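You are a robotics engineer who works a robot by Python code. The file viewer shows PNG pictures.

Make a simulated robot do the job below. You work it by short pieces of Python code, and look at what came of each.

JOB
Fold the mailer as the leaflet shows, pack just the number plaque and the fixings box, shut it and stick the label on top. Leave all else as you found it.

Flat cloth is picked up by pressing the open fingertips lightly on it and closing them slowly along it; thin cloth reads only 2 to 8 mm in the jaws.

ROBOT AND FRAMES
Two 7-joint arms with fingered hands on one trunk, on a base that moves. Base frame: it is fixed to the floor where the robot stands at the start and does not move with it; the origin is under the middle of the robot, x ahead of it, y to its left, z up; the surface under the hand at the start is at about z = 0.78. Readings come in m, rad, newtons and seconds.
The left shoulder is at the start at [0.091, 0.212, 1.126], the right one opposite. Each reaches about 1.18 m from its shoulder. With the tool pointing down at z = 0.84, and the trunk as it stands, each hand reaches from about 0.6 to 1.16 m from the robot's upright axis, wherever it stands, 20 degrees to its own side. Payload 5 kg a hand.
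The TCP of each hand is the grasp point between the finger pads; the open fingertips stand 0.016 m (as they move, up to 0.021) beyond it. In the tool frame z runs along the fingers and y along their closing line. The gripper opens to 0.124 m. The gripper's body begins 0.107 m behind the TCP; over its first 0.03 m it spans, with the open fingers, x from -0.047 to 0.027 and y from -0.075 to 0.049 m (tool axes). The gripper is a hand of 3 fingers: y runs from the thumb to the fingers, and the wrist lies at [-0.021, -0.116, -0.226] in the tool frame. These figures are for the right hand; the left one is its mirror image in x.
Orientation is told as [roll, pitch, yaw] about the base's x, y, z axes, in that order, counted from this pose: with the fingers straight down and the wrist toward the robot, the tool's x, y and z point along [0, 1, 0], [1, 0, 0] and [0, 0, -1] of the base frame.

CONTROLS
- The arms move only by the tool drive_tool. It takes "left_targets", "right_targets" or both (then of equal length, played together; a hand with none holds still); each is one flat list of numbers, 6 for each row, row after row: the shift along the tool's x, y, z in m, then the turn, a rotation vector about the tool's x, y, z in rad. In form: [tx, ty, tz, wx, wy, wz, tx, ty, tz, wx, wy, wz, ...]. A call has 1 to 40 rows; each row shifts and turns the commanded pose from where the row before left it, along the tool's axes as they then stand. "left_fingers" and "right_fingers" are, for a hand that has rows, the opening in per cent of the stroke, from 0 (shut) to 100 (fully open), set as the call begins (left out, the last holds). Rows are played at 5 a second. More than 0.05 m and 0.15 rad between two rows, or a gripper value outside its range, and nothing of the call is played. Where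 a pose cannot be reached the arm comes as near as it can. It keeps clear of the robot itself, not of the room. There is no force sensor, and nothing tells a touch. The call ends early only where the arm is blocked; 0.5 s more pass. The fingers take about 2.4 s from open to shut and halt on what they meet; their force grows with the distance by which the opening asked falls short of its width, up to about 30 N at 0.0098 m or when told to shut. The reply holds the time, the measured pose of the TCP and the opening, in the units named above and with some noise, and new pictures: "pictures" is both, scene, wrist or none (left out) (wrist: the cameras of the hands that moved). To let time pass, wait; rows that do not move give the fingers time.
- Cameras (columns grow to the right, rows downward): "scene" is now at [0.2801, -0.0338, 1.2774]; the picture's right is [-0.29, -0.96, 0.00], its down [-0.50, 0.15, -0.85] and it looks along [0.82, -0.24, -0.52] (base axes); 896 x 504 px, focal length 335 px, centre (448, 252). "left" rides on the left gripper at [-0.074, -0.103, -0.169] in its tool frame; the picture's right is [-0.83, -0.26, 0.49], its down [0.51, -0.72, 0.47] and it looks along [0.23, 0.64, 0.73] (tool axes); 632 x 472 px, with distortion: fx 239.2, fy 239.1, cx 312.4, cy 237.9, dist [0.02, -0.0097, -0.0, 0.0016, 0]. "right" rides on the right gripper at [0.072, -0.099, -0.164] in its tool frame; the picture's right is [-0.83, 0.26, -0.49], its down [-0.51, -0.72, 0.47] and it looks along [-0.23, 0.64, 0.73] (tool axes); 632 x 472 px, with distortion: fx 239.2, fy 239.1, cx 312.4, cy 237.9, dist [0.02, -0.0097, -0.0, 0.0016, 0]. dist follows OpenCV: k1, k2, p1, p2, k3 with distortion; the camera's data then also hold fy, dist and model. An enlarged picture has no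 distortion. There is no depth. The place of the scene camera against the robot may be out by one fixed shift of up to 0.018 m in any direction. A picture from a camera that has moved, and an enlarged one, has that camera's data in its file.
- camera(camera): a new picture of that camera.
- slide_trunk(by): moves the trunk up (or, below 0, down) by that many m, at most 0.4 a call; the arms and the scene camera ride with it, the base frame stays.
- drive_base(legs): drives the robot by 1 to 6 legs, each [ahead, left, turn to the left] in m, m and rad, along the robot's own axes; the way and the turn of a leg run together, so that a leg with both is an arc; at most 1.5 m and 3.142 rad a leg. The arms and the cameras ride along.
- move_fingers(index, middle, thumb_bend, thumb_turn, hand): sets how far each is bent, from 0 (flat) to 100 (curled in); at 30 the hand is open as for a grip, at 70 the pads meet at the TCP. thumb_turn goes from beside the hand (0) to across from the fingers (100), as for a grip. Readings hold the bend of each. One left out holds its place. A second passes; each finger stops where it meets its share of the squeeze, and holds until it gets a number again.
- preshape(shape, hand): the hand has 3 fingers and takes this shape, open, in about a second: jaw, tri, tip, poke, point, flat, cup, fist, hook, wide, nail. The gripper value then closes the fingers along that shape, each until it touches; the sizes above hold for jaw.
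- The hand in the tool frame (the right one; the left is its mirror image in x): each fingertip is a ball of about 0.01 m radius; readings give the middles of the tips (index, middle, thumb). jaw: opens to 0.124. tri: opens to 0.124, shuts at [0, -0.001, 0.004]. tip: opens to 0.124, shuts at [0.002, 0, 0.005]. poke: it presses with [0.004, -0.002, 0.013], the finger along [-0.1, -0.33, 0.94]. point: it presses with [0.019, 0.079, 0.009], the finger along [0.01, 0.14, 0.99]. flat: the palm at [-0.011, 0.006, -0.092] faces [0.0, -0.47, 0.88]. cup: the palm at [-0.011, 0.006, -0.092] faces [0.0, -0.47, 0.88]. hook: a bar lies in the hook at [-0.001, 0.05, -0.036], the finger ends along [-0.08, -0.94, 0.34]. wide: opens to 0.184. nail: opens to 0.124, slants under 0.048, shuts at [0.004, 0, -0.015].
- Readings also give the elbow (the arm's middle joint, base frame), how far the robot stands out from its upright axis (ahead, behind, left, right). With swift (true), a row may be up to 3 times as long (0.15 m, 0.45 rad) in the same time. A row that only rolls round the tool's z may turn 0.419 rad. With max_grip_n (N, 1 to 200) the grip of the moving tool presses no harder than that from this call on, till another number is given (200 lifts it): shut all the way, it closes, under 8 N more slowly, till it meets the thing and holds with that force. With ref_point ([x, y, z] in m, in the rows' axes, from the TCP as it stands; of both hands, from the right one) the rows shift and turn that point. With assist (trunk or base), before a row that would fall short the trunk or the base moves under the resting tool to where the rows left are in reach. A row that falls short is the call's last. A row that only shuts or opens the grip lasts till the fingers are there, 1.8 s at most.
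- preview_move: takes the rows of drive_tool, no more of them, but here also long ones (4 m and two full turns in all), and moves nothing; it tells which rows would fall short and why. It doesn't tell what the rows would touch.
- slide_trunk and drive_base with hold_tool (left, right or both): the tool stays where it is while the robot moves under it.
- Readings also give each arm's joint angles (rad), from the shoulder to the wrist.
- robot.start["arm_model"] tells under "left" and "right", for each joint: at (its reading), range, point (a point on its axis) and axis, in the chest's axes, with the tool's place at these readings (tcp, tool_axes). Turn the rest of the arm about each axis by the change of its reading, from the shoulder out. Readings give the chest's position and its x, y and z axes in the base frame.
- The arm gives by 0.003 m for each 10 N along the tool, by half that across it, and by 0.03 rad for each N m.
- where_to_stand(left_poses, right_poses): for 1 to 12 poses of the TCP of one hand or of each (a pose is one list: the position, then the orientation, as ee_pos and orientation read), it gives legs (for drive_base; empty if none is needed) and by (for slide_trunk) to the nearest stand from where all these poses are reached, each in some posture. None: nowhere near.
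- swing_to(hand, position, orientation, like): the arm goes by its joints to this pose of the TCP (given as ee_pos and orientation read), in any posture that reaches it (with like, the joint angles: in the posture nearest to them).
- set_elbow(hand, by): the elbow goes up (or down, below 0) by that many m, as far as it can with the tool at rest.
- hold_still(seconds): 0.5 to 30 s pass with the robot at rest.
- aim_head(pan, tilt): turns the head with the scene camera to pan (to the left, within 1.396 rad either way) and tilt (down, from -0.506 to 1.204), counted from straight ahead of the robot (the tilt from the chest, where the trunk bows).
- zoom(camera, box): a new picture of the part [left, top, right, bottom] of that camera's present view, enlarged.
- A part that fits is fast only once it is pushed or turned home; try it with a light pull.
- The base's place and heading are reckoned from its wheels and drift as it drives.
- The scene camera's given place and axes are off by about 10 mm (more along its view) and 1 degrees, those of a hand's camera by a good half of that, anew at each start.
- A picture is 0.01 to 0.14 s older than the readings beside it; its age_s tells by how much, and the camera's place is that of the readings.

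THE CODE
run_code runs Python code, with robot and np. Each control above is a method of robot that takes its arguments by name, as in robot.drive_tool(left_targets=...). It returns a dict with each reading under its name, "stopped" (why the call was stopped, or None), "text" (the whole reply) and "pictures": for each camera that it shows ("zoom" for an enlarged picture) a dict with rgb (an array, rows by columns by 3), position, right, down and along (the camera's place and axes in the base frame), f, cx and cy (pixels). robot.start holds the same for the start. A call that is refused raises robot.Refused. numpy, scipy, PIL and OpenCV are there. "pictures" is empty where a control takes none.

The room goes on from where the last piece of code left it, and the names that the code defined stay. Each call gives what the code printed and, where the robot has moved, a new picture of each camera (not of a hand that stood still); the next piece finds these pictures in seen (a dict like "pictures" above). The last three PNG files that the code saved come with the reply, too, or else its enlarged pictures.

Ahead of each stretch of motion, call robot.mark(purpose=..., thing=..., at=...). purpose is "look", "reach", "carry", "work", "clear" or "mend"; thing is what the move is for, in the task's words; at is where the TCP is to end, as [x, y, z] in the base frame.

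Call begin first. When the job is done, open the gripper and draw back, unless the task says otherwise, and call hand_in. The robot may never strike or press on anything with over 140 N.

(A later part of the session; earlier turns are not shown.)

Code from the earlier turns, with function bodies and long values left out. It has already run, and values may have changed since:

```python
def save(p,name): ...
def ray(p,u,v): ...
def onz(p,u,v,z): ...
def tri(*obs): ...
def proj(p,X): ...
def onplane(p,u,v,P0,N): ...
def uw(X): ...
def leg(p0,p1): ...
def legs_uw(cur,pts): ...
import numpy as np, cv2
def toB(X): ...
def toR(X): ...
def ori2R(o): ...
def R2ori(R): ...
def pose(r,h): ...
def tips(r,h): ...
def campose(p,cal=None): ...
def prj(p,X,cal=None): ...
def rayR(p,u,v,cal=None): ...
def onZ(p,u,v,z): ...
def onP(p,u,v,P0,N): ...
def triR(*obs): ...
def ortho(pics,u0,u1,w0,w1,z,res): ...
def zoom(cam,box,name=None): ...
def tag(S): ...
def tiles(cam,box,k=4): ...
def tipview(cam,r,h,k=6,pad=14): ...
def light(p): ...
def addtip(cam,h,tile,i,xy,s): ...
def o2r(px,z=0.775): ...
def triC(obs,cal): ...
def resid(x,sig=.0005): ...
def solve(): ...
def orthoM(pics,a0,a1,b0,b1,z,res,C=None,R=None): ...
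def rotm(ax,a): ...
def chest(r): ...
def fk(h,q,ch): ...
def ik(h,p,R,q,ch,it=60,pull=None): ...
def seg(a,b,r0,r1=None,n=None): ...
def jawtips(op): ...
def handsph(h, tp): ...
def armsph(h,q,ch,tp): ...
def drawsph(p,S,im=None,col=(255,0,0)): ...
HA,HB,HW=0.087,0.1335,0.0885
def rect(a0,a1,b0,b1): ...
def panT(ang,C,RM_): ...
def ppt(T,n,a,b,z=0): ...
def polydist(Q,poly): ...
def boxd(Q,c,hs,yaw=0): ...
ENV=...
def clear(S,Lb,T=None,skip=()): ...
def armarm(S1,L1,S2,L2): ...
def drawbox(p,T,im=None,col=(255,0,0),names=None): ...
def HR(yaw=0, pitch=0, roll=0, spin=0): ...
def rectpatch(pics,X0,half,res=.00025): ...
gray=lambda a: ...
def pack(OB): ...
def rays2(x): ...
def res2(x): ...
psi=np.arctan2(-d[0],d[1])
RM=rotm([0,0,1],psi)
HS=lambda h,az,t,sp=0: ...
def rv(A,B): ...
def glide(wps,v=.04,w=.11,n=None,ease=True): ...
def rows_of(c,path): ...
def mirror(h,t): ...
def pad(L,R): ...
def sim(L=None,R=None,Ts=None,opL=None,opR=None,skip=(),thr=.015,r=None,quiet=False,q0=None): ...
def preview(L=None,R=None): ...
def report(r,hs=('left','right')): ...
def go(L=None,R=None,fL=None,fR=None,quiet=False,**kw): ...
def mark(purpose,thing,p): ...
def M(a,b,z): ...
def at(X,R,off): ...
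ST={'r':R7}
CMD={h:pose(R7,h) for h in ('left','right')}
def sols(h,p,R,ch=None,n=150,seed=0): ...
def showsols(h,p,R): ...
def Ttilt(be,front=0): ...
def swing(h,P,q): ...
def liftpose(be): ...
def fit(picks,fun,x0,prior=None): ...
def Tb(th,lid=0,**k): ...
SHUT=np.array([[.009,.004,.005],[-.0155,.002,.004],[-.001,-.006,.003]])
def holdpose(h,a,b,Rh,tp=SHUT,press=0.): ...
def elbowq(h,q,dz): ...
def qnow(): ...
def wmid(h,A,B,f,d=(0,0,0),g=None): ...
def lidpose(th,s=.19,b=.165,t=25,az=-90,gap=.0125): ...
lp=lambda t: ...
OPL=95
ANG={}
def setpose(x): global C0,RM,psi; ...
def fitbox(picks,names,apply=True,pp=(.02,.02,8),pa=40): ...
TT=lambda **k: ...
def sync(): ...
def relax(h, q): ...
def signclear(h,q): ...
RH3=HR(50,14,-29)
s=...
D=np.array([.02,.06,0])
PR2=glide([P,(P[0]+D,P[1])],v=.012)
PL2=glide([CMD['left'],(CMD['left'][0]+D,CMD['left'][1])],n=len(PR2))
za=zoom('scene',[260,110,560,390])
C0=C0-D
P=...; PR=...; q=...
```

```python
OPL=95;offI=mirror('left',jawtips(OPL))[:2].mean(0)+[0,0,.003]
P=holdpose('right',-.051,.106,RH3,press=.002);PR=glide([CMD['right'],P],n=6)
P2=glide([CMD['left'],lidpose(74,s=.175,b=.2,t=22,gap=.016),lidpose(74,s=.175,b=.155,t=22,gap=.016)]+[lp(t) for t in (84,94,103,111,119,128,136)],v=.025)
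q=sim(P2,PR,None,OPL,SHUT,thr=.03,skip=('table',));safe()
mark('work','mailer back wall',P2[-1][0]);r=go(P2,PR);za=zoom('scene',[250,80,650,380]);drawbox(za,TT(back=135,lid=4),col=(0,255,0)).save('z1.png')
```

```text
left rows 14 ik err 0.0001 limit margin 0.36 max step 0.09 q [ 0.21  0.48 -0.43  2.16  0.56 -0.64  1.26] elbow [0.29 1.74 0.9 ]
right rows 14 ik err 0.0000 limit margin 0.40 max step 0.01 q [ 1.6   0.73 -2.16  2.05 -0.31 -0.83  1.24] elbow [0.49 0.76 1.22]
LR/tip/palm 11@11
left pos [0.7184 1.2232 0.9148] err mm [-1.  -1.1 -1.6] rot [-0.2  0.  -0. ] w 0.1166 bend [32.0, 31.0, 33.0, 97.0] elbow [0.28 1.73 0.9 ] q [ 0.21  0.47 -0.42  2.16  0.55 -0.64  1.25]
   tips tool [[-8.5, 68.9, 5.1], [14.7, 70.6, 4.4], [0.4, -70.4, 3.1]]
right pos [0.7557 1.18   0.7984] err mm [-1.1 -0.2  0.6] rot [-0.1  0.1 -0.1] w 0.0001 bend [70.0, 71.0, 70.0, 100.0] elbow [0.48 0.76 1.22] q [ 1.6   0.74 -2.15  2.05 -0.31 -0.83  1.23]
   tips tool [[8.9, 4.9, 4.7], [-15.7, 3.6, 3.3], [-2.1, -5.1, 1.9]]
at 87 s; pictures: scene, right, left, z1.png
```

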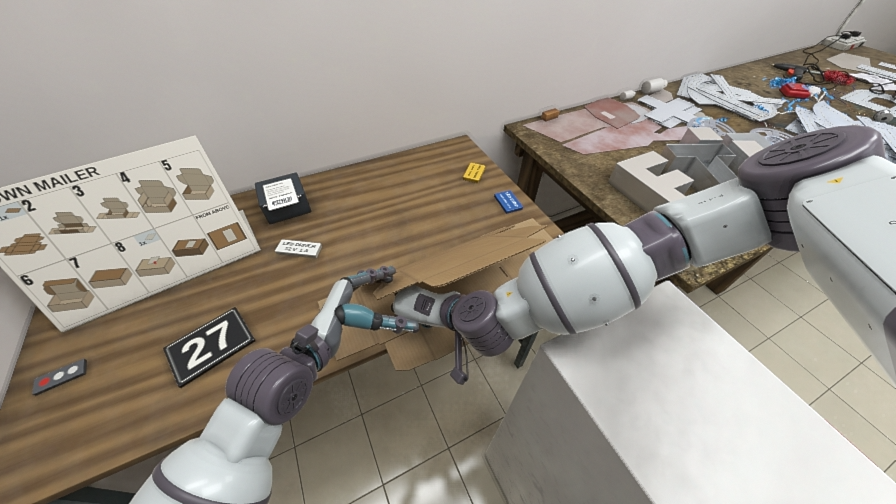

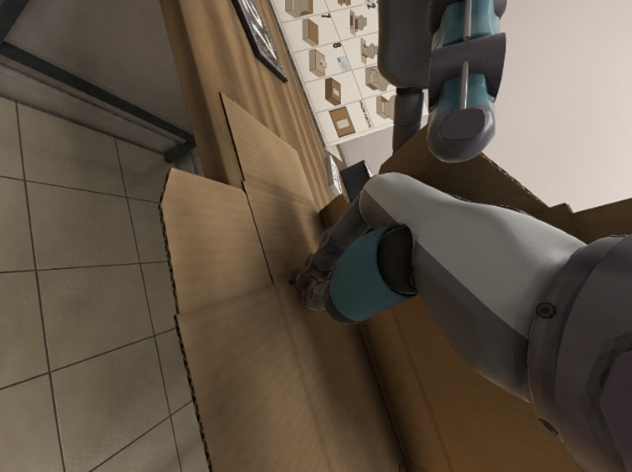

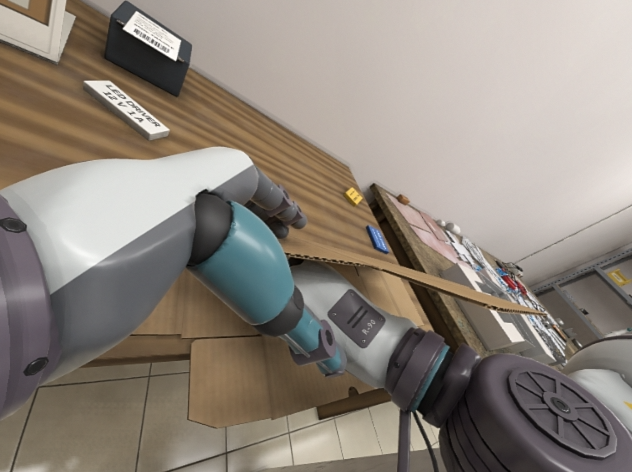

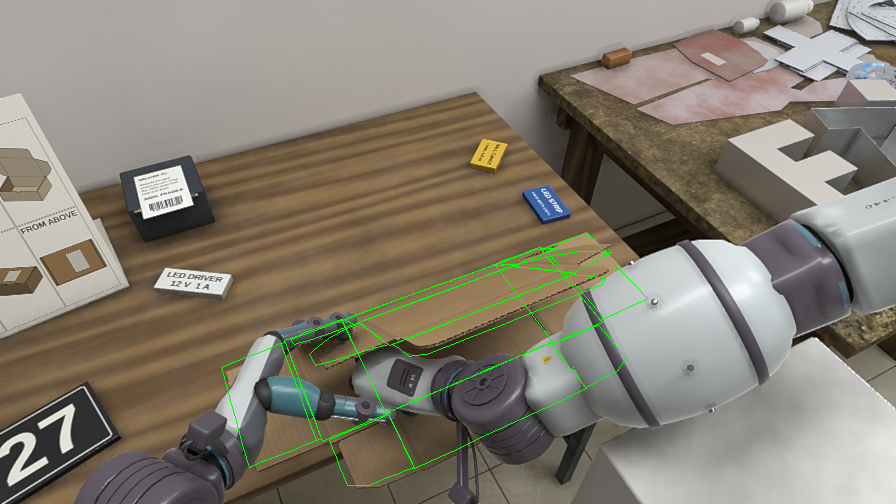

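```python
P2=glide([CMD['left']]+[lp(t) for t in (122,108,94,82)]+[lidpose(77,s=.175,b=.19,t=22,gap=.016),lidpose(77,s=.175,b=.245,t=22,gap=.016)],v=.032)
q=sim(P2,None,None,OPL,SHUT,thr=.03,skip=('table',));safe()
mark('clear','mailer back wall',P2[-1][0]);r=go(P2)
ANG.update(back=83,lid=2);za=zoom('scene',[290,110,590,390]);drawbox(za,TT(),col=(0,255,0)).save('z1.png');zb=zoom('left',[0,130,632,472]);drawbox(zb,TT(),col=(0,255,0)).save('z2.png')
```

```text
left rows 11 ik err 0.0001 limit margin 0.36 max step 0.10 q [ 0.54  0.52 -0.24  1.96  0.88 -1.07  1.44] elbow [0.42 1.74 0.94]
LR/tip/palm 10@1; R/wrist/sign 30@0
left pos [0.8877 1.324  0.983 ] err mm [1.8 0.2 0.4] rot [ 0.1 -0.  -0.2] w 0.1156 bend [32.0, 32.0, 33.0, 97.0] elbow [0.43 1.74 0.94] q [ 0.54  0.53 -0.25  1.96  0.88 -1.07  1.45]
   tips tool [[-8.5, 68.9, 5.1], [15.7, 67.7, 4.9], [0.4, -70.4, 3.1]]
right pos [0.7559 1.1816 0.7996] err mm [-0.8  1.4  1.8] rot [-0.1  0.1 -0.1] w 0.0001 bend [69.0, 71.0, 70.0, 100.0] elbow [0.48 0.76 1.21] q [ 1.59  0.74 -2.15  2.05 -0.31 -0.83  1.23]
   tips tool [[8.3, 4.1, 4.9], [-15.0, 5.0, 5.5], [-2.5, -6.3, 3.0]]
at 91 s; pictures: scene, left, z1.png, z2.png
```

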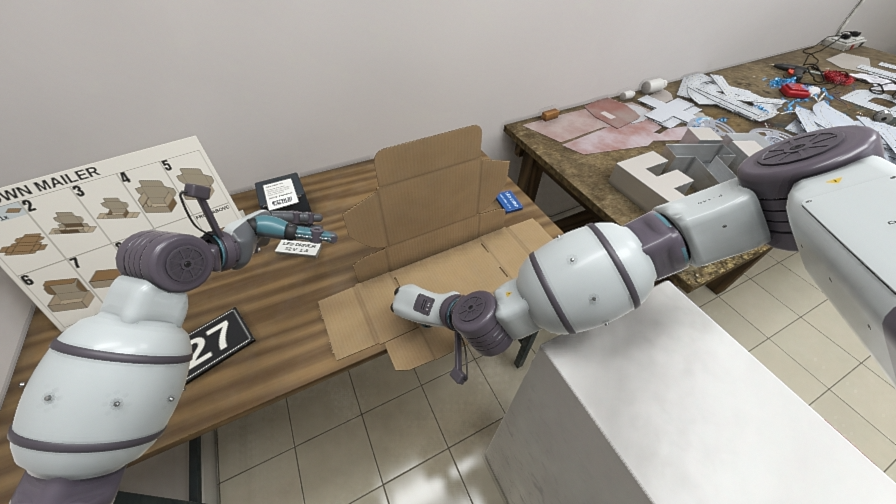

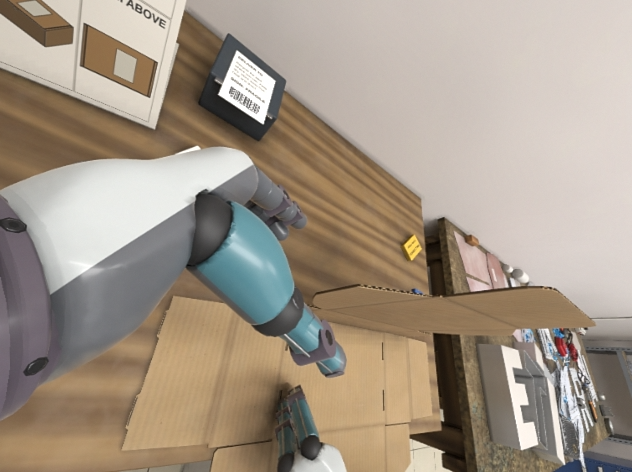

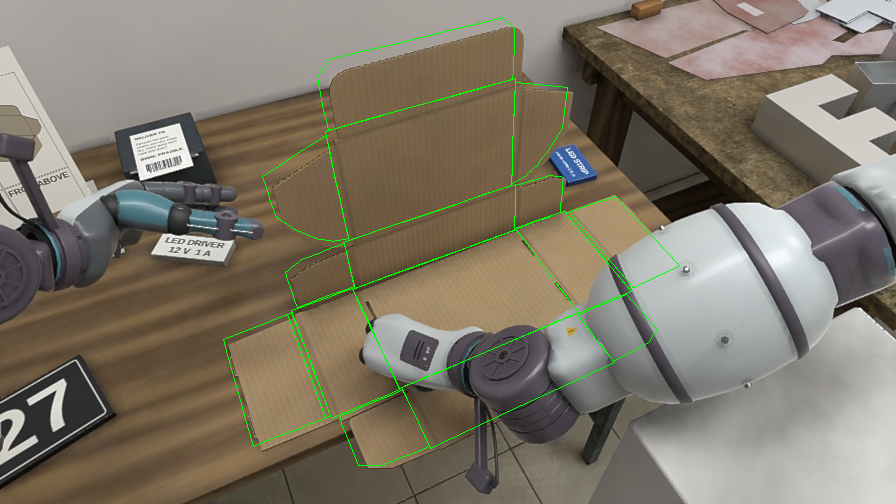

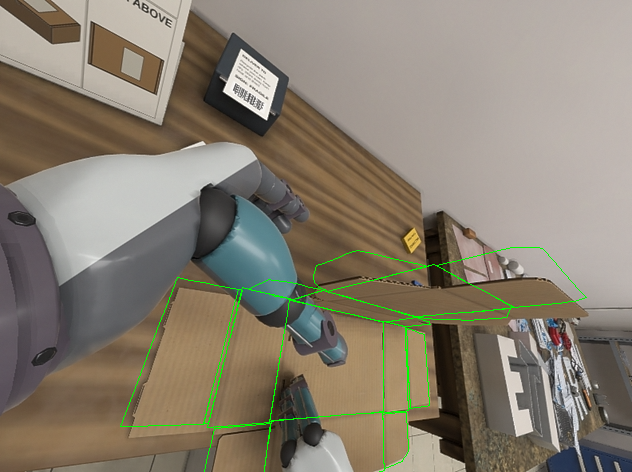

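```python
x=fitbox([(za,230,345,'innL',.0815,.316),(za,263,449,'innL',-.0815,.316),(za,617,197,'innR',.0815,-.316),(za,529,248,'base',.046,-.1277),(za,563,290,'base',-.046,-.1277),(za,573,92,'flR',.311,-.203),(za,337,138,'lid',.345,.1233),(za,272,188,'flL',.311,.203),(za,293,279,'ebL',.158,.2135),(za,565,179,'ebR',.158,-.2135),(za,520,81,'lid',.345,-.1233),
(zb,180,287,'innL',.0815,.316),(zb,131,436,'innL',-.0815,.316),(zb,383,341,'base',.046,-.1277),(zb,384,388,'base',-.046,-.1277),(zb,357,277,'flL',.311,.203),(zb,436,286,'lid',.345,.1233)],['back','lid','flL'])
```

```text
fit [-0.0027 -0.0069  1.3758 87.6334 -0.7808  3.8938] res mm [1.6 2.3 5.2 1.  1.5 2.9 3.7 0.3 1.7 3.7 4.9 2.5 4.2 1.2 0.9 3.  4.1]
C0 [0.8157 1.0696 0.7798] psi 5.0 {'back': 87.6, 'lid': -0.8, 'front': 2, 'flL': 3.9}
at 91 s; pictures: none, as the robot has not moved
```

```python
ANG.update(back=87,lid=0,flL=2)
PS=lambda: float(np.degrees(psi))
def Tc(): return TT()
OPL=65;offT=jawtips(OPL)[2]+[0,0,.003]
def frontpose(ph,b=.075,s=.068):
    gap=np.interp(ph,[0,25,50,135],[.036,.026,.0135,.0125]);pitch=np.interp(ph,[0,50,90,135],[45,45,32,20])
    c,s_=np.cos(np.radians(ph)),np.sin(np.radians(ph))
    return at(M(-HA-s*c-gap*s_,b,s*s_-gap*c),HR(PS()-10,pitch,0),offT)
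RH4=HR(PS()+75,8,-10);pH=holdpose('right',.028,-.06,RH4,press=.002)
PR=glide([CMD['right'],(CMD['right'][0]+[.015,-.02,.035],HR(55,12,-22)),(pH[0]+[0,.01,.035],RH4),(pH[0]+[0,0,.01],RH4)])
PR+=glide([PR[-1],pH],n=3)
f0=frontpose(0);fa=(f0[0]+[-.055,.015,.0],f0[1]);fb=(f0[0]+[-.11,.05,.085],f0[1])
PL=glide([CMD['left'],wmid('left',CMD['left'],fb,.3,(0,0,.03),.45),wmid('left',CMD['left'],fb,.7,(0,0,.04),.85),fb,fa,f0])
q=sim(PL,PR,TT(),[95]*6+[80]*4+[65],SHUT,thr=.03);print(ST['risk']);preview(PL,PR)
phs=np.linspace(0,134,16)
q=sim([frontpose(p) for p in phs],None,[TT(front=p) for p in phs],OPL,SHUT,thr=.03,q0=q,skip=('table',));print(ST['risk'])
```

```text
left rows 23 ik err 0.0001 limit margin 0.18 max step 0.17 q [ 0.31  0.19 -1.04  1.81 -1.26 -1.15  1.41] elbow [0.29 1.58 0.86]
right rows 23 ik err 0.0002 limit margin 0.15 max step 0.24 q [ 1.76  0.78 -2.16  1.42 -0.39  0.54  1.26] elbow [0.48 0.74 1.28]
R/tip/base -2@11; R/tip/table -0@11; L/thumb/front 2@22; L/cam/sign 7@22; R/fing/base 9@11; R/tip/outL 10@0; R/thumb/base 10@11; R/fing/table 11@11; R/thumb/table 11@11; R/fing/outL 16@0; L/tip/front 23@20; L/tip/base 24@22; L/tip/table 26@21; R/thumb/outL 26@0; L/tip/flL 26@6; R/thumb/front 29@0
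[(('L', np.str_('cam'), 'sign'), 7, 22)]
preview: every row is in reach
left rows 16 ik err 0.0001 limit margin 0.48 max step 0.08 q [ 0.53  0.08 -0.76  1.9  -0.51 -1.34  0.83] elbow [0.39 1.52 0.88]
R/tip/base -2@0; L/thumb/front 0@0; L/tip/front 1@15; L/cam/sign 6@7; R/fing/base 9@0; R/thumb/base 10@0; R/thumb/front 14@15; L/tip/base 24@0; R/fing/front 29@15
[(('L', np.str_('cam'), 'sign'), 6, 7)]
at 91 s; pictures: scene
```

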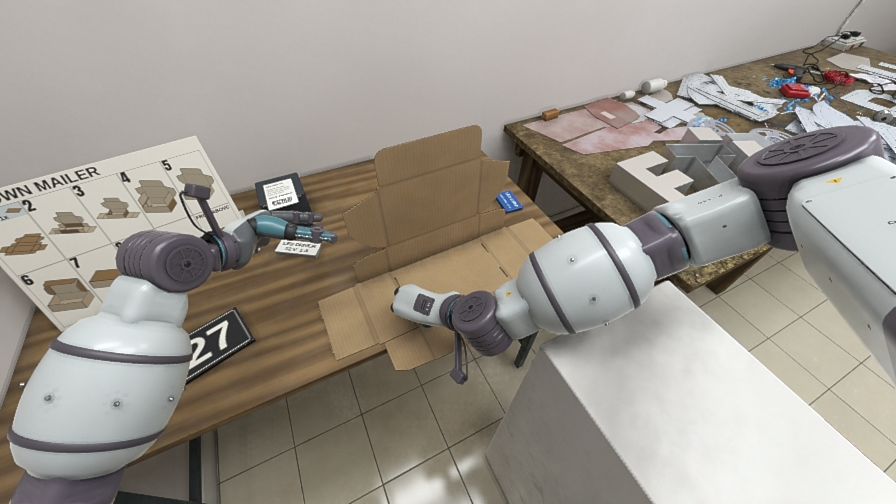

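```python
def frontpose(ph,b=.095,s=.068):
    gap=np.interp(ph,[0,25,50,135],[.036,.026,.0135,.0125]);pitch=np.interp(ph,[0,50,90,135],[45,45,32,20])
    c,s_=np.cos(np.radians(ph)),np.sin(np.radians(ph))
    return at(M(-HA-s*c-gap*s_,b,s*s_-gap*c),HR(np.interp(ph,[0,60,135],[-15,-12,-5]),pitch,0),offT)
RH4=HR(65,-6,-8);pH=holdpose('right',.03,-.03,RH4,press=.0015)
PR=glide([CMD['right'],(CMD['right'][0]+[.02,-.02,.035],HR(45,0,-18)),(pH[0]+[0,.01,.035],HR(58,-7,-9)),(pH[0]+[0,0,.01],RH4)],w=.08)
PR+=glide([PR[-1],pH],n=3)
f0=frontpose(0);fa=(f0[0]+[-.055,.015,.0],f0[1]);fb=(f0[0]+[-.11,.05,.085],f0[1])
PL=glide([CMD['left'],wmid('left',CMD['left'],fb,.3,(0,0,.03),.45),wmid('left',CMD['left'],fb,.7,(0,0,.04),.85),fb,fa,f0])
q=sim(PL,PR,TT(),[95]*6+[80]*4+[65],SHUT,thr=.03);print(ST['risk']);preview(PL,PR)
q=sim([frontpose(p) for p in phs],None,[TT(front=p) for p in phs],OPL,SHUT,thr=.03,q0=q,skip=('table',));print(ST['risk'])
```

```text
left rows 23 ik err 0.0001 limit margin 0.15 max step 0.19 q [ 0.2   0.24 -0.9   1.89 -1.24 -0.85  1.34] elbow [0.25 1.62 0.86]
right rows 23 ik err 0.0001 limit margin 0.36 max step 0.41 q [ 1.78  0.74 -2.11  1.57  1.76 -0.44 -0.69] elbow [0.5  0.76 1.29]
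R/tip/base -1@14; R/tip/table 0@14; L/thumb/front 1@22; R/tip/outL 5@0; R/fing/base 9@14; R/fing/table 10@14; R/fing/outL 12@0; R/thumb/base 12@0; L/thumb/efL 13@22; R/thumb/table 14@0; R/fing/lid 19@8; R/fing/back 19@8; R/thumb/outL 22@0; L/tip/front 23@20; L/tip/flL 23@6; L/tip/base 24@22; R/thumb/front 25@0; L/tip/table 26@21; R/tip/front 30@0
[]
preview: every row is in reach
left rows 16 ik err 0.0001 limit margin 0.45 max step 0.09 q [ 0.46  0.05 -0.67  1.93 -0.53 -1.29  0.74] elbow [0.36 1.51 0.87]
R/tip/base -1@0; L/thumb/front -1@0; L/tip/front 1@15; R/fing/base 9@0; L/thumb/efL 12@0; R/thumb/base 13@0; R/fing/back 20@0; R/thumb/front 22@15; L/tip/base 24@0; R/fing/lid 24@0; LR/fing/fing 25@14; LR/tip/fing 26@13; L/tip/efL 27@15
[]
at 91 s; pictures: scene
```

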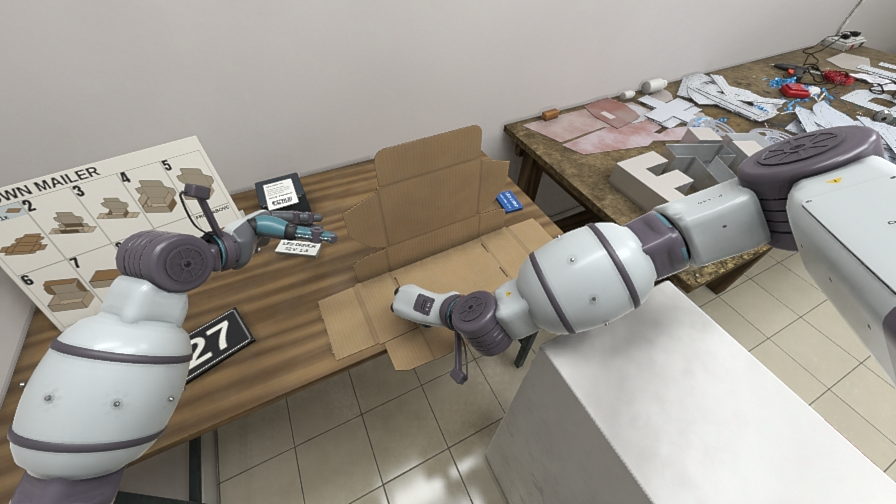

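```python
mark('reach','mailer front wall',f0[0]);r=go(PL,PR,fL=OPL)
za=zoom('scene',[290,150,590,400]);drawbox(za,TT(),col=(0,255,0)).save('z1.png')
```

```text
left pos [0.6852 1.1428 0.7815] err mm [ 1.7  0.3 -2.4] rot [ 0.3  0.  -0.2] w 0.0799 bend [44.0, 44.0, 45.0, 99.0] elbow [0.25 1.62 0.86] q [ 0.21  0.24 -0.91  1.88 -1.23 -0.86  1.35]
   tips tool [[-7.3, 50.9, 4.6], [16.2, 50.1, 4.8], [-0.1, -51.6, 2.8]]
right pos [0.8474 1.044  0.8   ] err mm [-0.2  0.4  2.2] rot [ 0.  -0.   0.4] w 0.0001 bend [71.0, 71.0, 70.0, 100.0] elbow [0.5  0.76 1.3 ] q [ 1.81  0.73 -2.15  1.57  1.78 -0.42 -0.69]
   tips tool [[9.4, 2.0, 3.9], [-16.5, 4.7, 5.2], [-3.4, -3.9, 2.2]]
at 97 s; pictures: scene, right, left, z1.png
```

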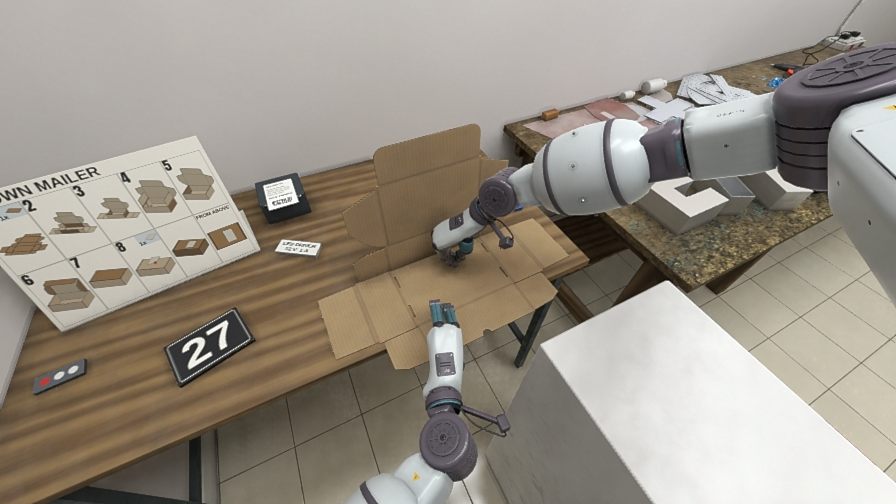

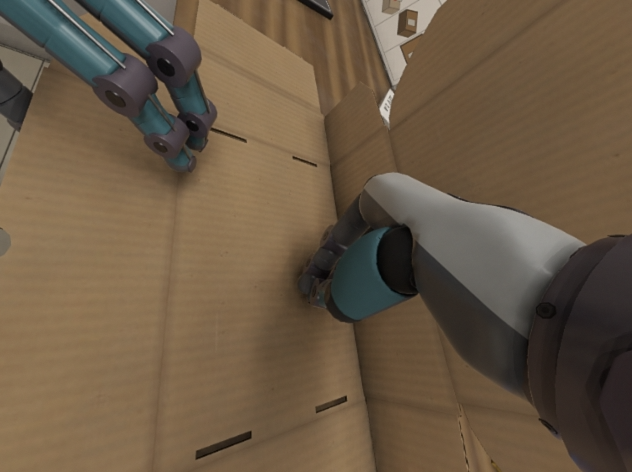

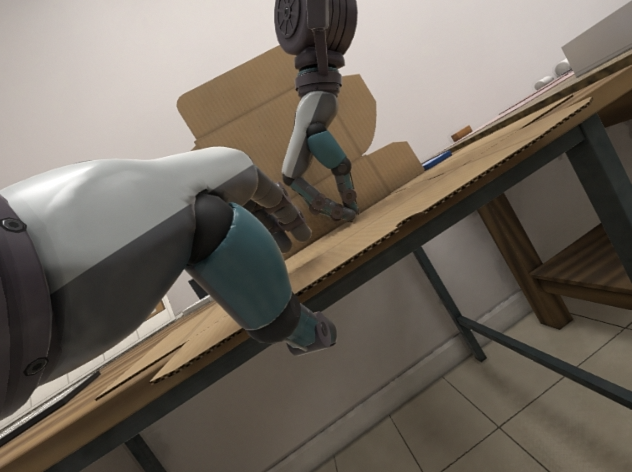

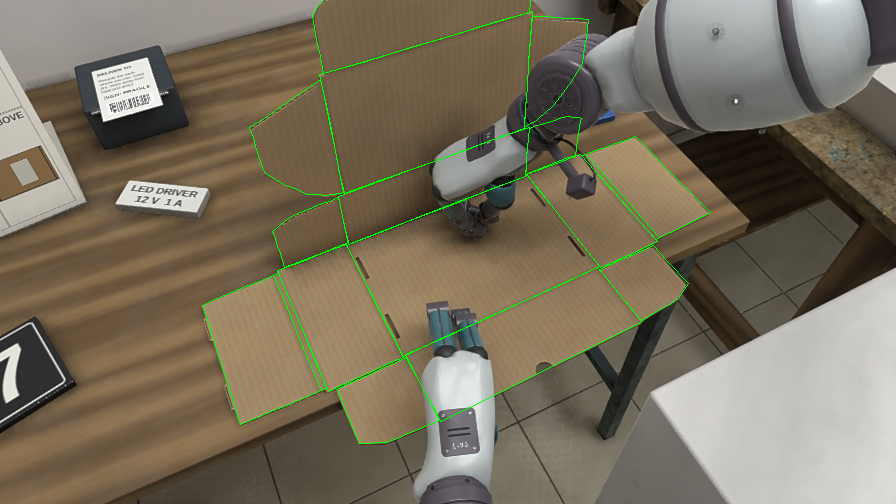

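```python
z=zoom('left',[230,60,430,240]);drawsph(z,armsph('right',ST['r']['right_joint angles'],chest(ST['r']),ST['r']['right_fingertips'])[0]).save('z2.png');save(z,'z3.png');Zh=z;Rh_=ST['r']
PL=glide([CMD['left']]+[frontpose(p) for p in np.linspace(10,134,14)],v=.014,w=.06)
PR=[(CMD['right'][0]-[0,0,.001],CMD['right'][1])]
mark('work','mailer front wall',PL[-1][0]);r=go(PL,PR)
za=zoom('scene',[290,150,590,400]);drawbox(za,TT(front=134),col=(0,255,0)).save('z1.png')
```

```text
left pos [0.804  1.1576 0.8595] err mm [-0.1  1.7 -1.1] rot [ 0.2  0.  -0.2] w 0.079 bend [44.0, 44.0, 45.0, 99.0] elbow [0.42 1.56 0.89] q [ 0.58  0.18 -0.82  1.93 -0.44 -1.39  0.92]
   tips tool [[-7.3, 50.9, 4.6], [16.2, 50.1, 4.8], [-0.4, -50.5, 3.4]]
right pos [0.8479 1.0445 0.7973] err mm [0.4 1.  0.5] rot [ 0.2 -0.   0.3] w 0.0001 bend [72.0, 71.0, 70.0, 100.0] elbow [0.5  0.76 1.29] q [ 1.8   0.73 -2.15  1.57  1.78 -0.42 -0.68]
   tips tool [[10.8, -1.9, 2.6], [-17.5, 5.5, 5.0], [-3.1, -0.8, 0.4]]
at 103 s; pictures: scene, left, z2.png, z3.png, z1.png
```

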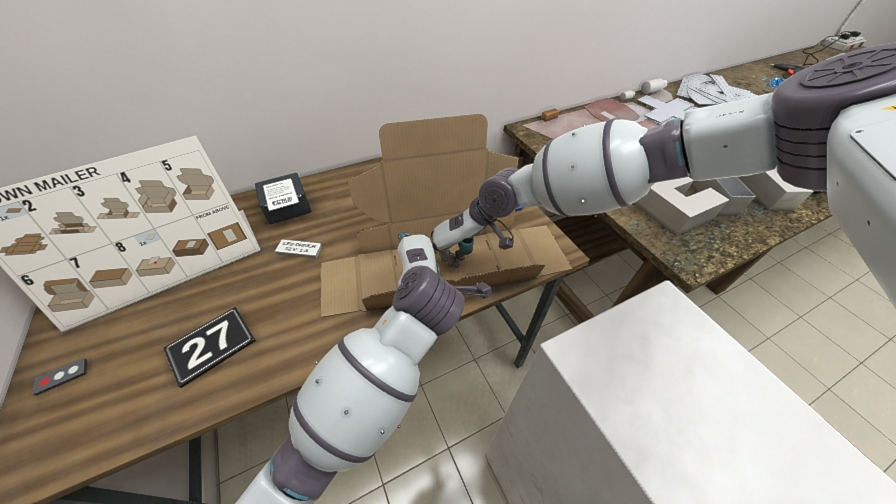

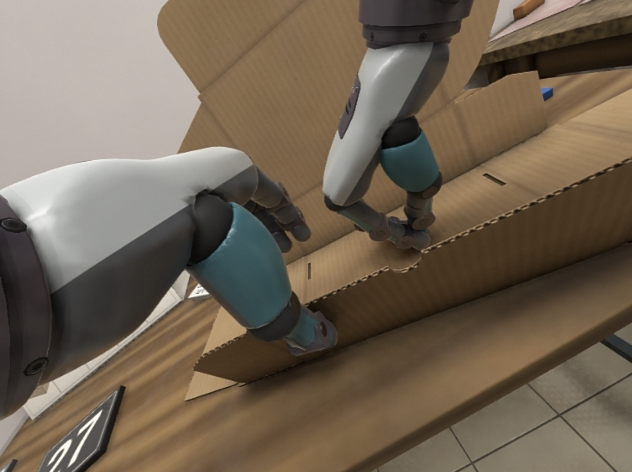

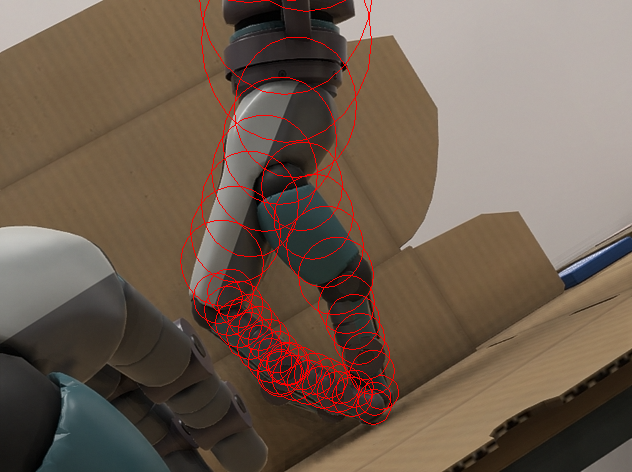

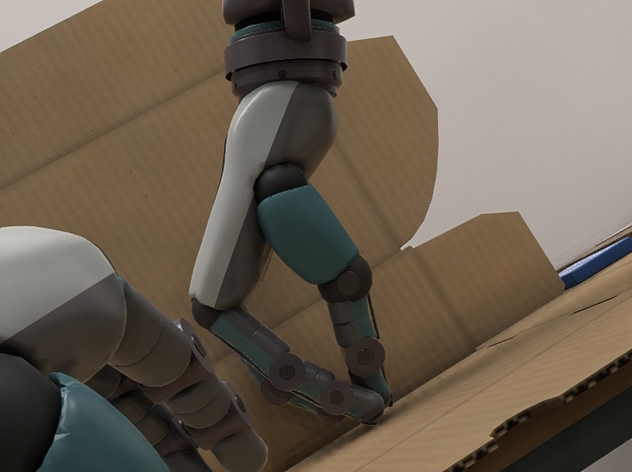

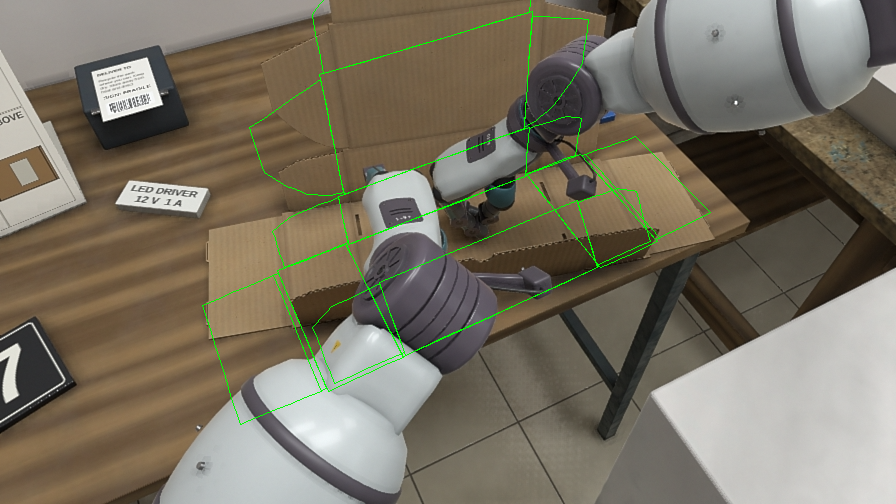

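```python
p,R=pose(Rh_,'right')
for n,uv,xx in [('knuckle',(203,312),.009),('PIP',(287,372),.018),('DIP',(336,397),.018),('tip',(372,407),.009),('thbase',(280,180),0),('thMCP',(347,282),.01),('thIP',(366,356),.012),('thtip',(378,395),0),('palm top',(285,110),-.01),('flange',(288,55),-.02),('back',(190,295),0),('back2',(228,130),0)]:
    print(n,np.round((onP(Zh,*uv,p+R[:,0]*xx,R[:,0])-p)@R*1000))
print(Rh_['right_fingertips'])
save(za,'z1.png');zb=zoom('left',[150,0,632,420],'z2.png');zd=zoom('right',[0,0,632,472],'z3.png')
```

```text
knuckle [  9.  45. -99.]
PIP [ 18.  26. -42.]
DIP [ 18.  13. -13.]
tip [9. 2. 5.]
thbase [  -0.  -34. -123.]
thMCP [ 10. -30. -59.]
thIP [ 12. -14. -21.]
thtip [-0. -3.  3.]
palm top [ -10.  -57. -149.]
flange [ -20.  -74. -169.]
back [  -0.   48. -112.]
back2 [  -0.  -28. -160.]
[[0.0094, 0.002, 0.0039], [-0.0165, 0.0047, 0.0052], [-0.0034, -0.0039, 0.0022]]
at 105 s; pictures: z1.png, z2.png, z3.png
```

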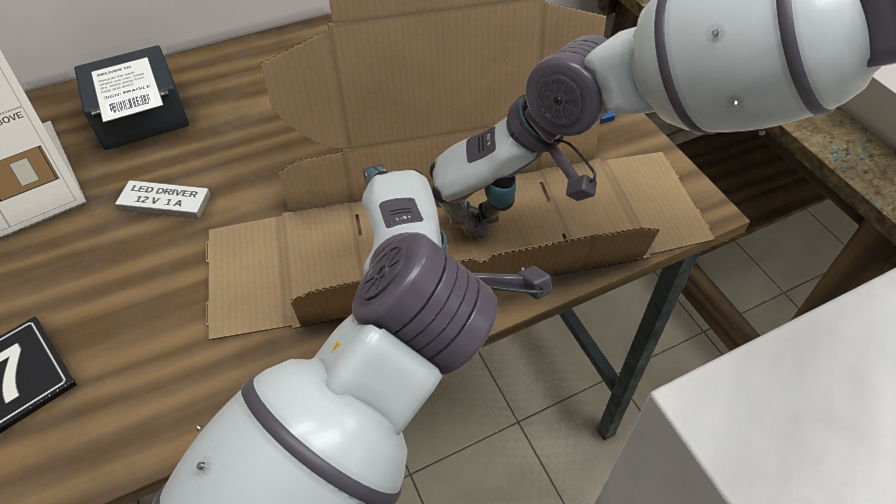

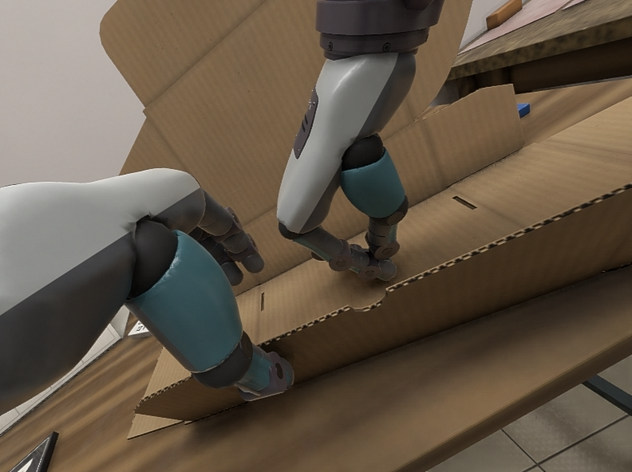

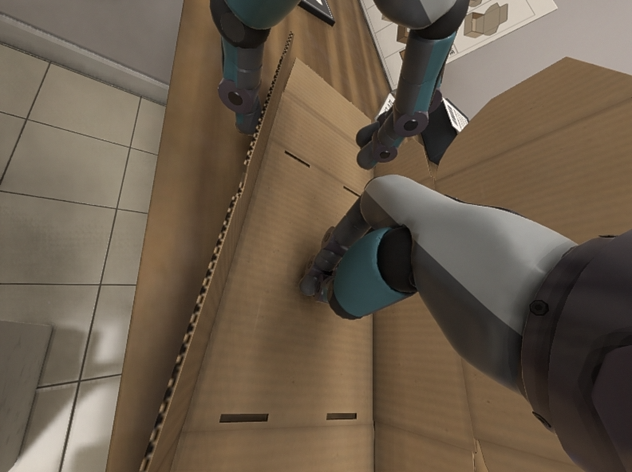

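```python
s=open('col.py').read()
s=s.replace("k=np.array([t[0],0.033,-0.098])","k=np.array([t[0],0.044,-0.099])").replace("bow=np.sqrt(max(0.113**2-L*L,0))*0.42","bow=np.interp(t[1],[0,.05,.071],[.002,.011,.012])").replace("m=k+0.5*d+n*bow","m=k+0.55*d+n*bow")
s=s.replace("k=np.array([-0.002,-0.04,-0.112])","k=np.array([-0.002,-0.035,-0.118])").replace("m=k+0.56*d+n*np.sqrt(max(0.119**2-L*L,0))*0.42","m=k+0.52*d+n*np.interp(-t[1],[0,.05,.072],[.011,.014,.012])")
s=s.replace("add(seg([-0.004,0.022,-0.112],[-0.015,-0.06,-0.145],.024,.033),'palm')","add(seg([-0.004,0.028,-0.11],[-0.012,-0.05,-0.147],.023,.03),'palm')").replace("[-0.021,-0.075,-0.172],[-0.021,-0.09,-0.19],.045,.045","[-0.021,-0.075,-0.172],[-0.021,-0.09,-0.19],.038,.038")
open('col.py','w').write(s);E_=dict(ENV);exec(s);ENV.update(E_);ZT=C0[2]-.0017
ANG.update(front=85)
x=fitbox([(za,209,228,'innL',.0815,.316),(za,210,338,'innL',-.0815,.316),(za,662,152,'innR',.0815,-.316),(za,711,239,'innR',-.0815,-.316),(za,545,191,'base',.046,-.1277),(za,359,225,'base',.046,.1277),(za,261,63,'flL',.311,.203),(za,279,173,'ebL',.158,.2135),(za,291,300,'efL',-.158,.2135),(za,659,231,'efR',-.158,-.2135),
(zb,464,202,'base',.046,-.1277),(zb,262,301,'base',.046,.1277),(zb,136,411,'efL',-.158,.2135),(zb,128,438,'innL',-.0815,.316),(zb,147,110,'lid',.345,.1233),(zd,244,418,'base',-.046,-.1277),(zd,341,416,'base',.046,-.1277),(zd,297,159,'base',-.046,.1277),(zd,567,57,'flL',.311,.203),(zd,291,32,'efL',-.158,.2135)],['back','lid','front'],pp=(.1,.1,30))
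for h in ('left','right'): print(h,(tips(ST['r'],h)-C0)@RM)
drawsph(zb,armsph('right',ST['r']['right_joint angles'],chest(ST['r']),ST['r']['right_fingertips'])[0],drawbox(zb,TT(),col=(0,255,0))).save('z2.png')
```

```text
fit [  0.0413  -0.0036 -14.4669  91.6765 -16.2433  76.1842] res mm [4.3 5.7 2.7 5.3 2.3 5.3 4.9 0.6 1.5 2.4 2.9 5.  2.1 8.4 5.2 1.4 1.2 2.1 3.1 3.5]
C0 [0.857  1.0659 0.7798] psi -9.5 {'back': 91.7, 'lid': -16.2, 'front': 76.2, 'flL': 2}
left [[-0.0175  0.0784  0.0928]
 [-0.0201  0.1018  0.0924]
 [-0.1134  0.0776  0.0592]]
right [[-0.016  -0.0221  0.0136]
 [ 0.0134 -0.0226  0.0144]
 [-0.0026 -0.0242  0.0176]]
at 105 s; pictures: z2.png
```

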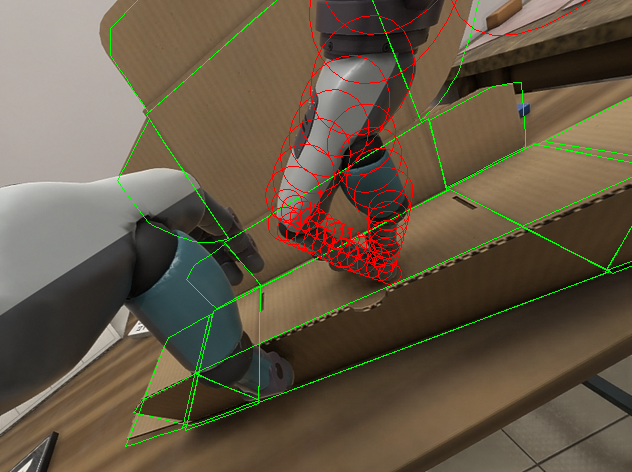

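```python
ANG.update(back=87,lid=-2,front=60)
def frontpose(ph,b=.08,s=.068):
    gap=.0128;pitch=np.interp(ph,[50,90,135],[22,25,22])
    c,s_=np.cos(np.radians(ph)),np.sin(np.radians(ph))
    return at(M(-HA-s*c-gap*s_,b,s*s_-gap*c),HR(PS()-2,pitch,0),offT)
OPEN=jawtips(95)
RH5=HR(PS()+88,0,-5);pH=holdpose('right',.025,-.042,RH5,tp=OPEN,press=-.004)
PR=glide([CMD['right'],(CMD['right'][0]+[0,0,.022],CMD['right'][1]),(pH[0]+[0,0,.018],RH5)],n=11);PR+=glide([PR[-1],pH],n=3)
PL=glide([CMD['left'],frontpose(66)],n=4)
q=sim(PL,PR,TT(front=66),OPL,[SHUT]*3+[30]*3+[60]*3+[95],thr=.03);safe();preview(PL,PR)
mark('mend','hold on the mailer base',pH[0]);r=go(PL,PR,fR=95);print((tips(r,'right')-C0)@RM)
za=zoom('scene',[290,150,590,400],'z1.png');zb=zoom('left',[150,0,632,420],'z2.png');zd=zoom('right',[0,0,632,472],'z3.png')
```

```text
left rows 14 ik err 0.0001 limit margin 0.53 max step 0.04 q [ 0.56  0.25 -0.86  1.99 -0.43 -1.28  0.9 ] elbow [0.41 1.59 0.89]
right rows 14 ik err 0.0001 limit margin 0.42 max step 0.10 q [ 1.61  0.75 -1.85  1.34  2.17 -0.73 -1.36] elbow [0.49 0.76 1.23]
L/thumb/front -13@0; L/tip/front -10@0; R/tip/base 1@0; R/tip/table 3@0; R/fing/base 11@0; R/fing/table 13@0; LR/fing/fing 15@0; R/thumb/base 17@0; R/tip/outR 17@13; R/thumb/table 19@0; R/thumb/outR 26@13; R/wrist/flR 30@13
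preview: every row is in reach
left pos [0.7895 1.1564 0.8626] err mm [ 0.7 -0.4  0.4] rot [0.2 0.1 0. ] w 0.0813 bend [44.0, 44.0, 44.0, 99.0] elbow [0.41 1.59 0.89] q [ 0.56  0.24 -0.85  1.99 -0.42 -1.28  0.89]
   tips tool [[-7.3, 50.9, 4.6], [16.2, 50.1, 4.8], [-0.3, -51.2, 3.6]]
right pos [0.8736 1.0197 0.8005] err mm [-0.4 -0.9 -1.5] rot [0.2 0.3 0.3] w 0.1172 bend [31.0, 32.0, 31.0, 98.0] elbow [0.49 0.76 1.23] q [ 1.61  0.74 -1.84  1.34  2.17 -0.73 -1.35]
   tips tool [[8.4, 69.4, 5.1], [-15.2, 69.0, 4.7], [-0.6, -70.0, 3.6]]
[[ 0.0188  0.0267  0.0147]
 [ 0.0423  0.0254  0.0171]
 [ 0.0222 -0.1129  0.0174]]
at 108 s; pictures: scene, right, left, z1.png, z2.png, z3.png
```

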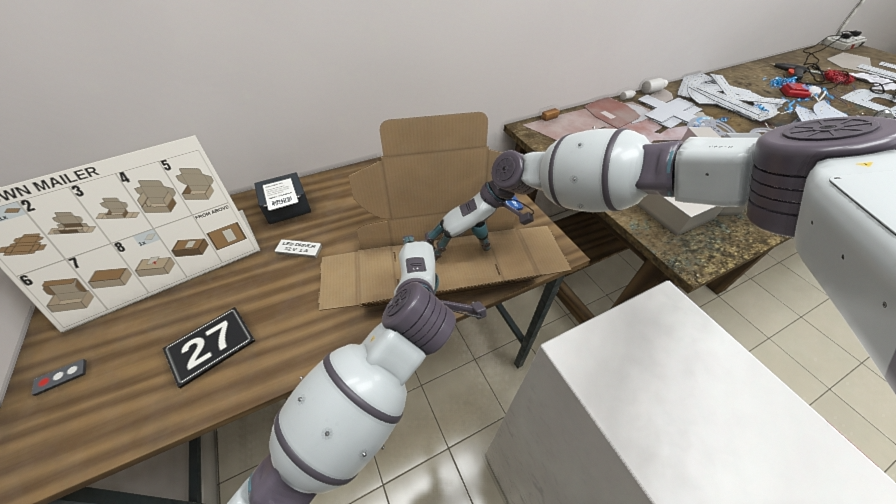

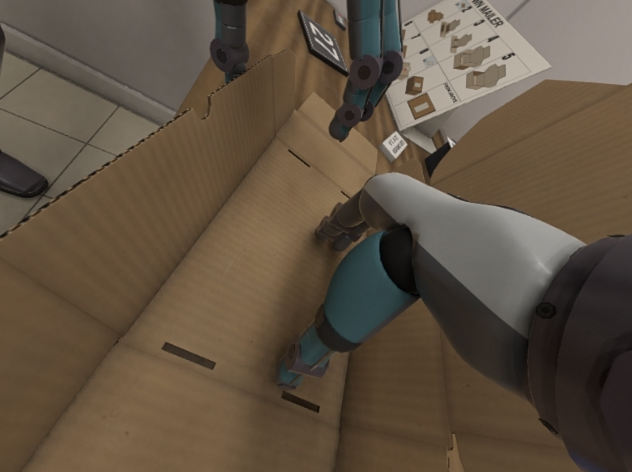

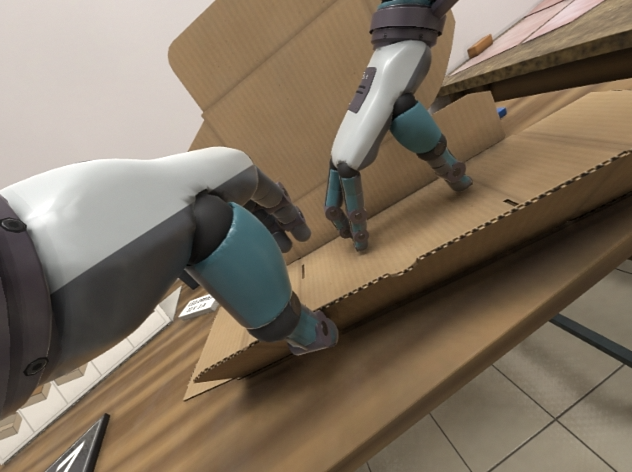

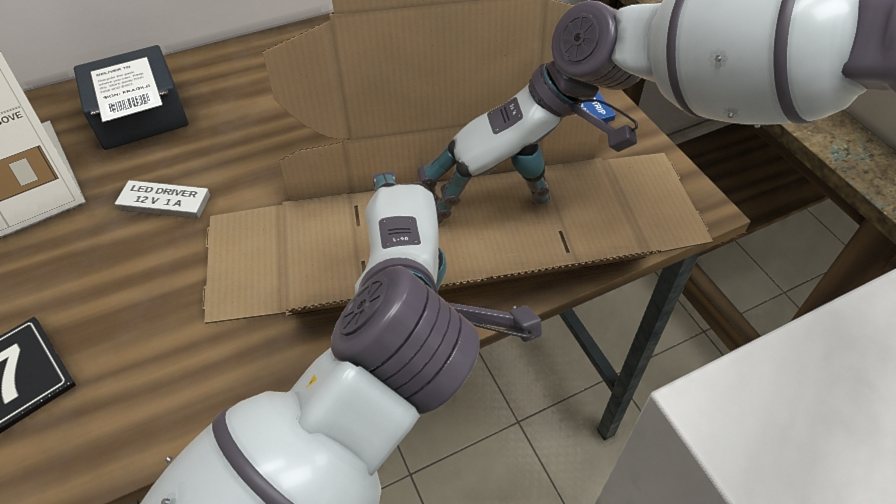

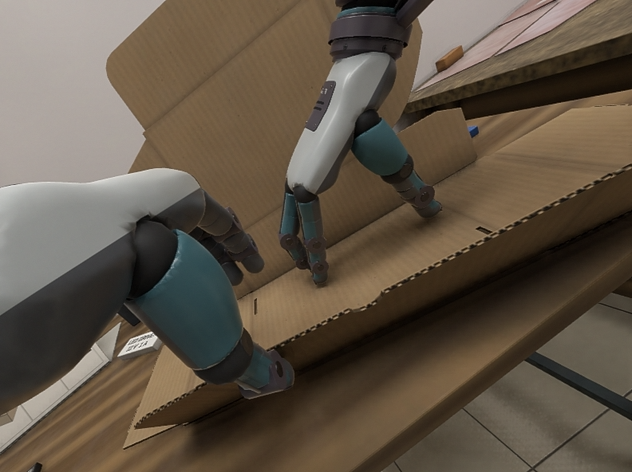

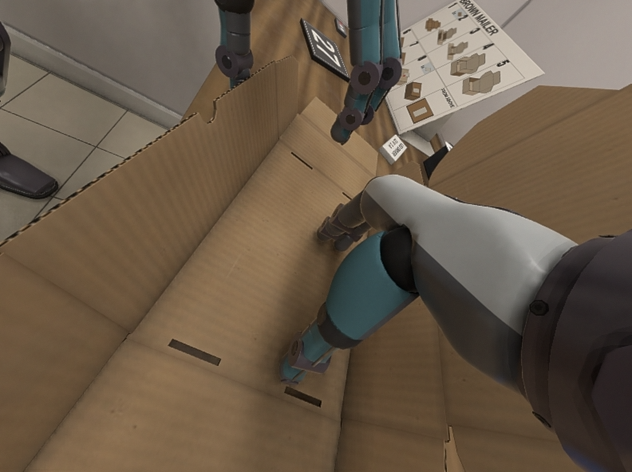

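```python
P=CMD['right'];r=go(None,[(P[0]-[0,0,.005],P[1]),(P[0]-[0,0,.009],P[1])]);print((tips(r,'right')-C0)@RM)
za=zoom('scene',[290,150,590,400],'z1.png');zb=zoom('left',[150,0,632,420],'z2.png');zd=zoom('right',[0,0,632,472],'z3.png')
```

```text
left pos [0.7874 1.1567 0.8618] err mm [-1.4 -0.1 -0.4] rot [0.2 0.1 0. ] w 0.0812 bend [44.0, 44.0, 44.0, 99.0] elbow [0.41 1.6  0.88] q [ 0.56  0.24 -0.85  1.99 -0.42 -1.28  0.89]
   tips tool [[-7.3, 50.9, 4.6], [16.2, 50.1, 4.8], [-0.3, -51.2, 3.6]]
right pos [0.8739 1.0192 0.7963] err mm [-0.1 -1.3  3.3] rot [-0.8  0.1  0.4] w 0.1168 bend [31.0, 32.0, 31.0, 98.0] elbow [0.49 0.76 1.23] q [ 1.59  0.75 -1.82  1.33  2.18 -0.73 -1.38]
   tips tool [[8.4, 69.4, 5.1], [-15.6, 69.1, 3.5], [-0.6, -70.0, 3.6]]
[[ 0.0193  0.0264  0.0117]
 [ 0.0431  0.0251  0.0153]
 [ 0.0224 -0.1132  0.012 ]]
at 109 s; pictures: scene, right, z1.png, z2.png, z3.png
```

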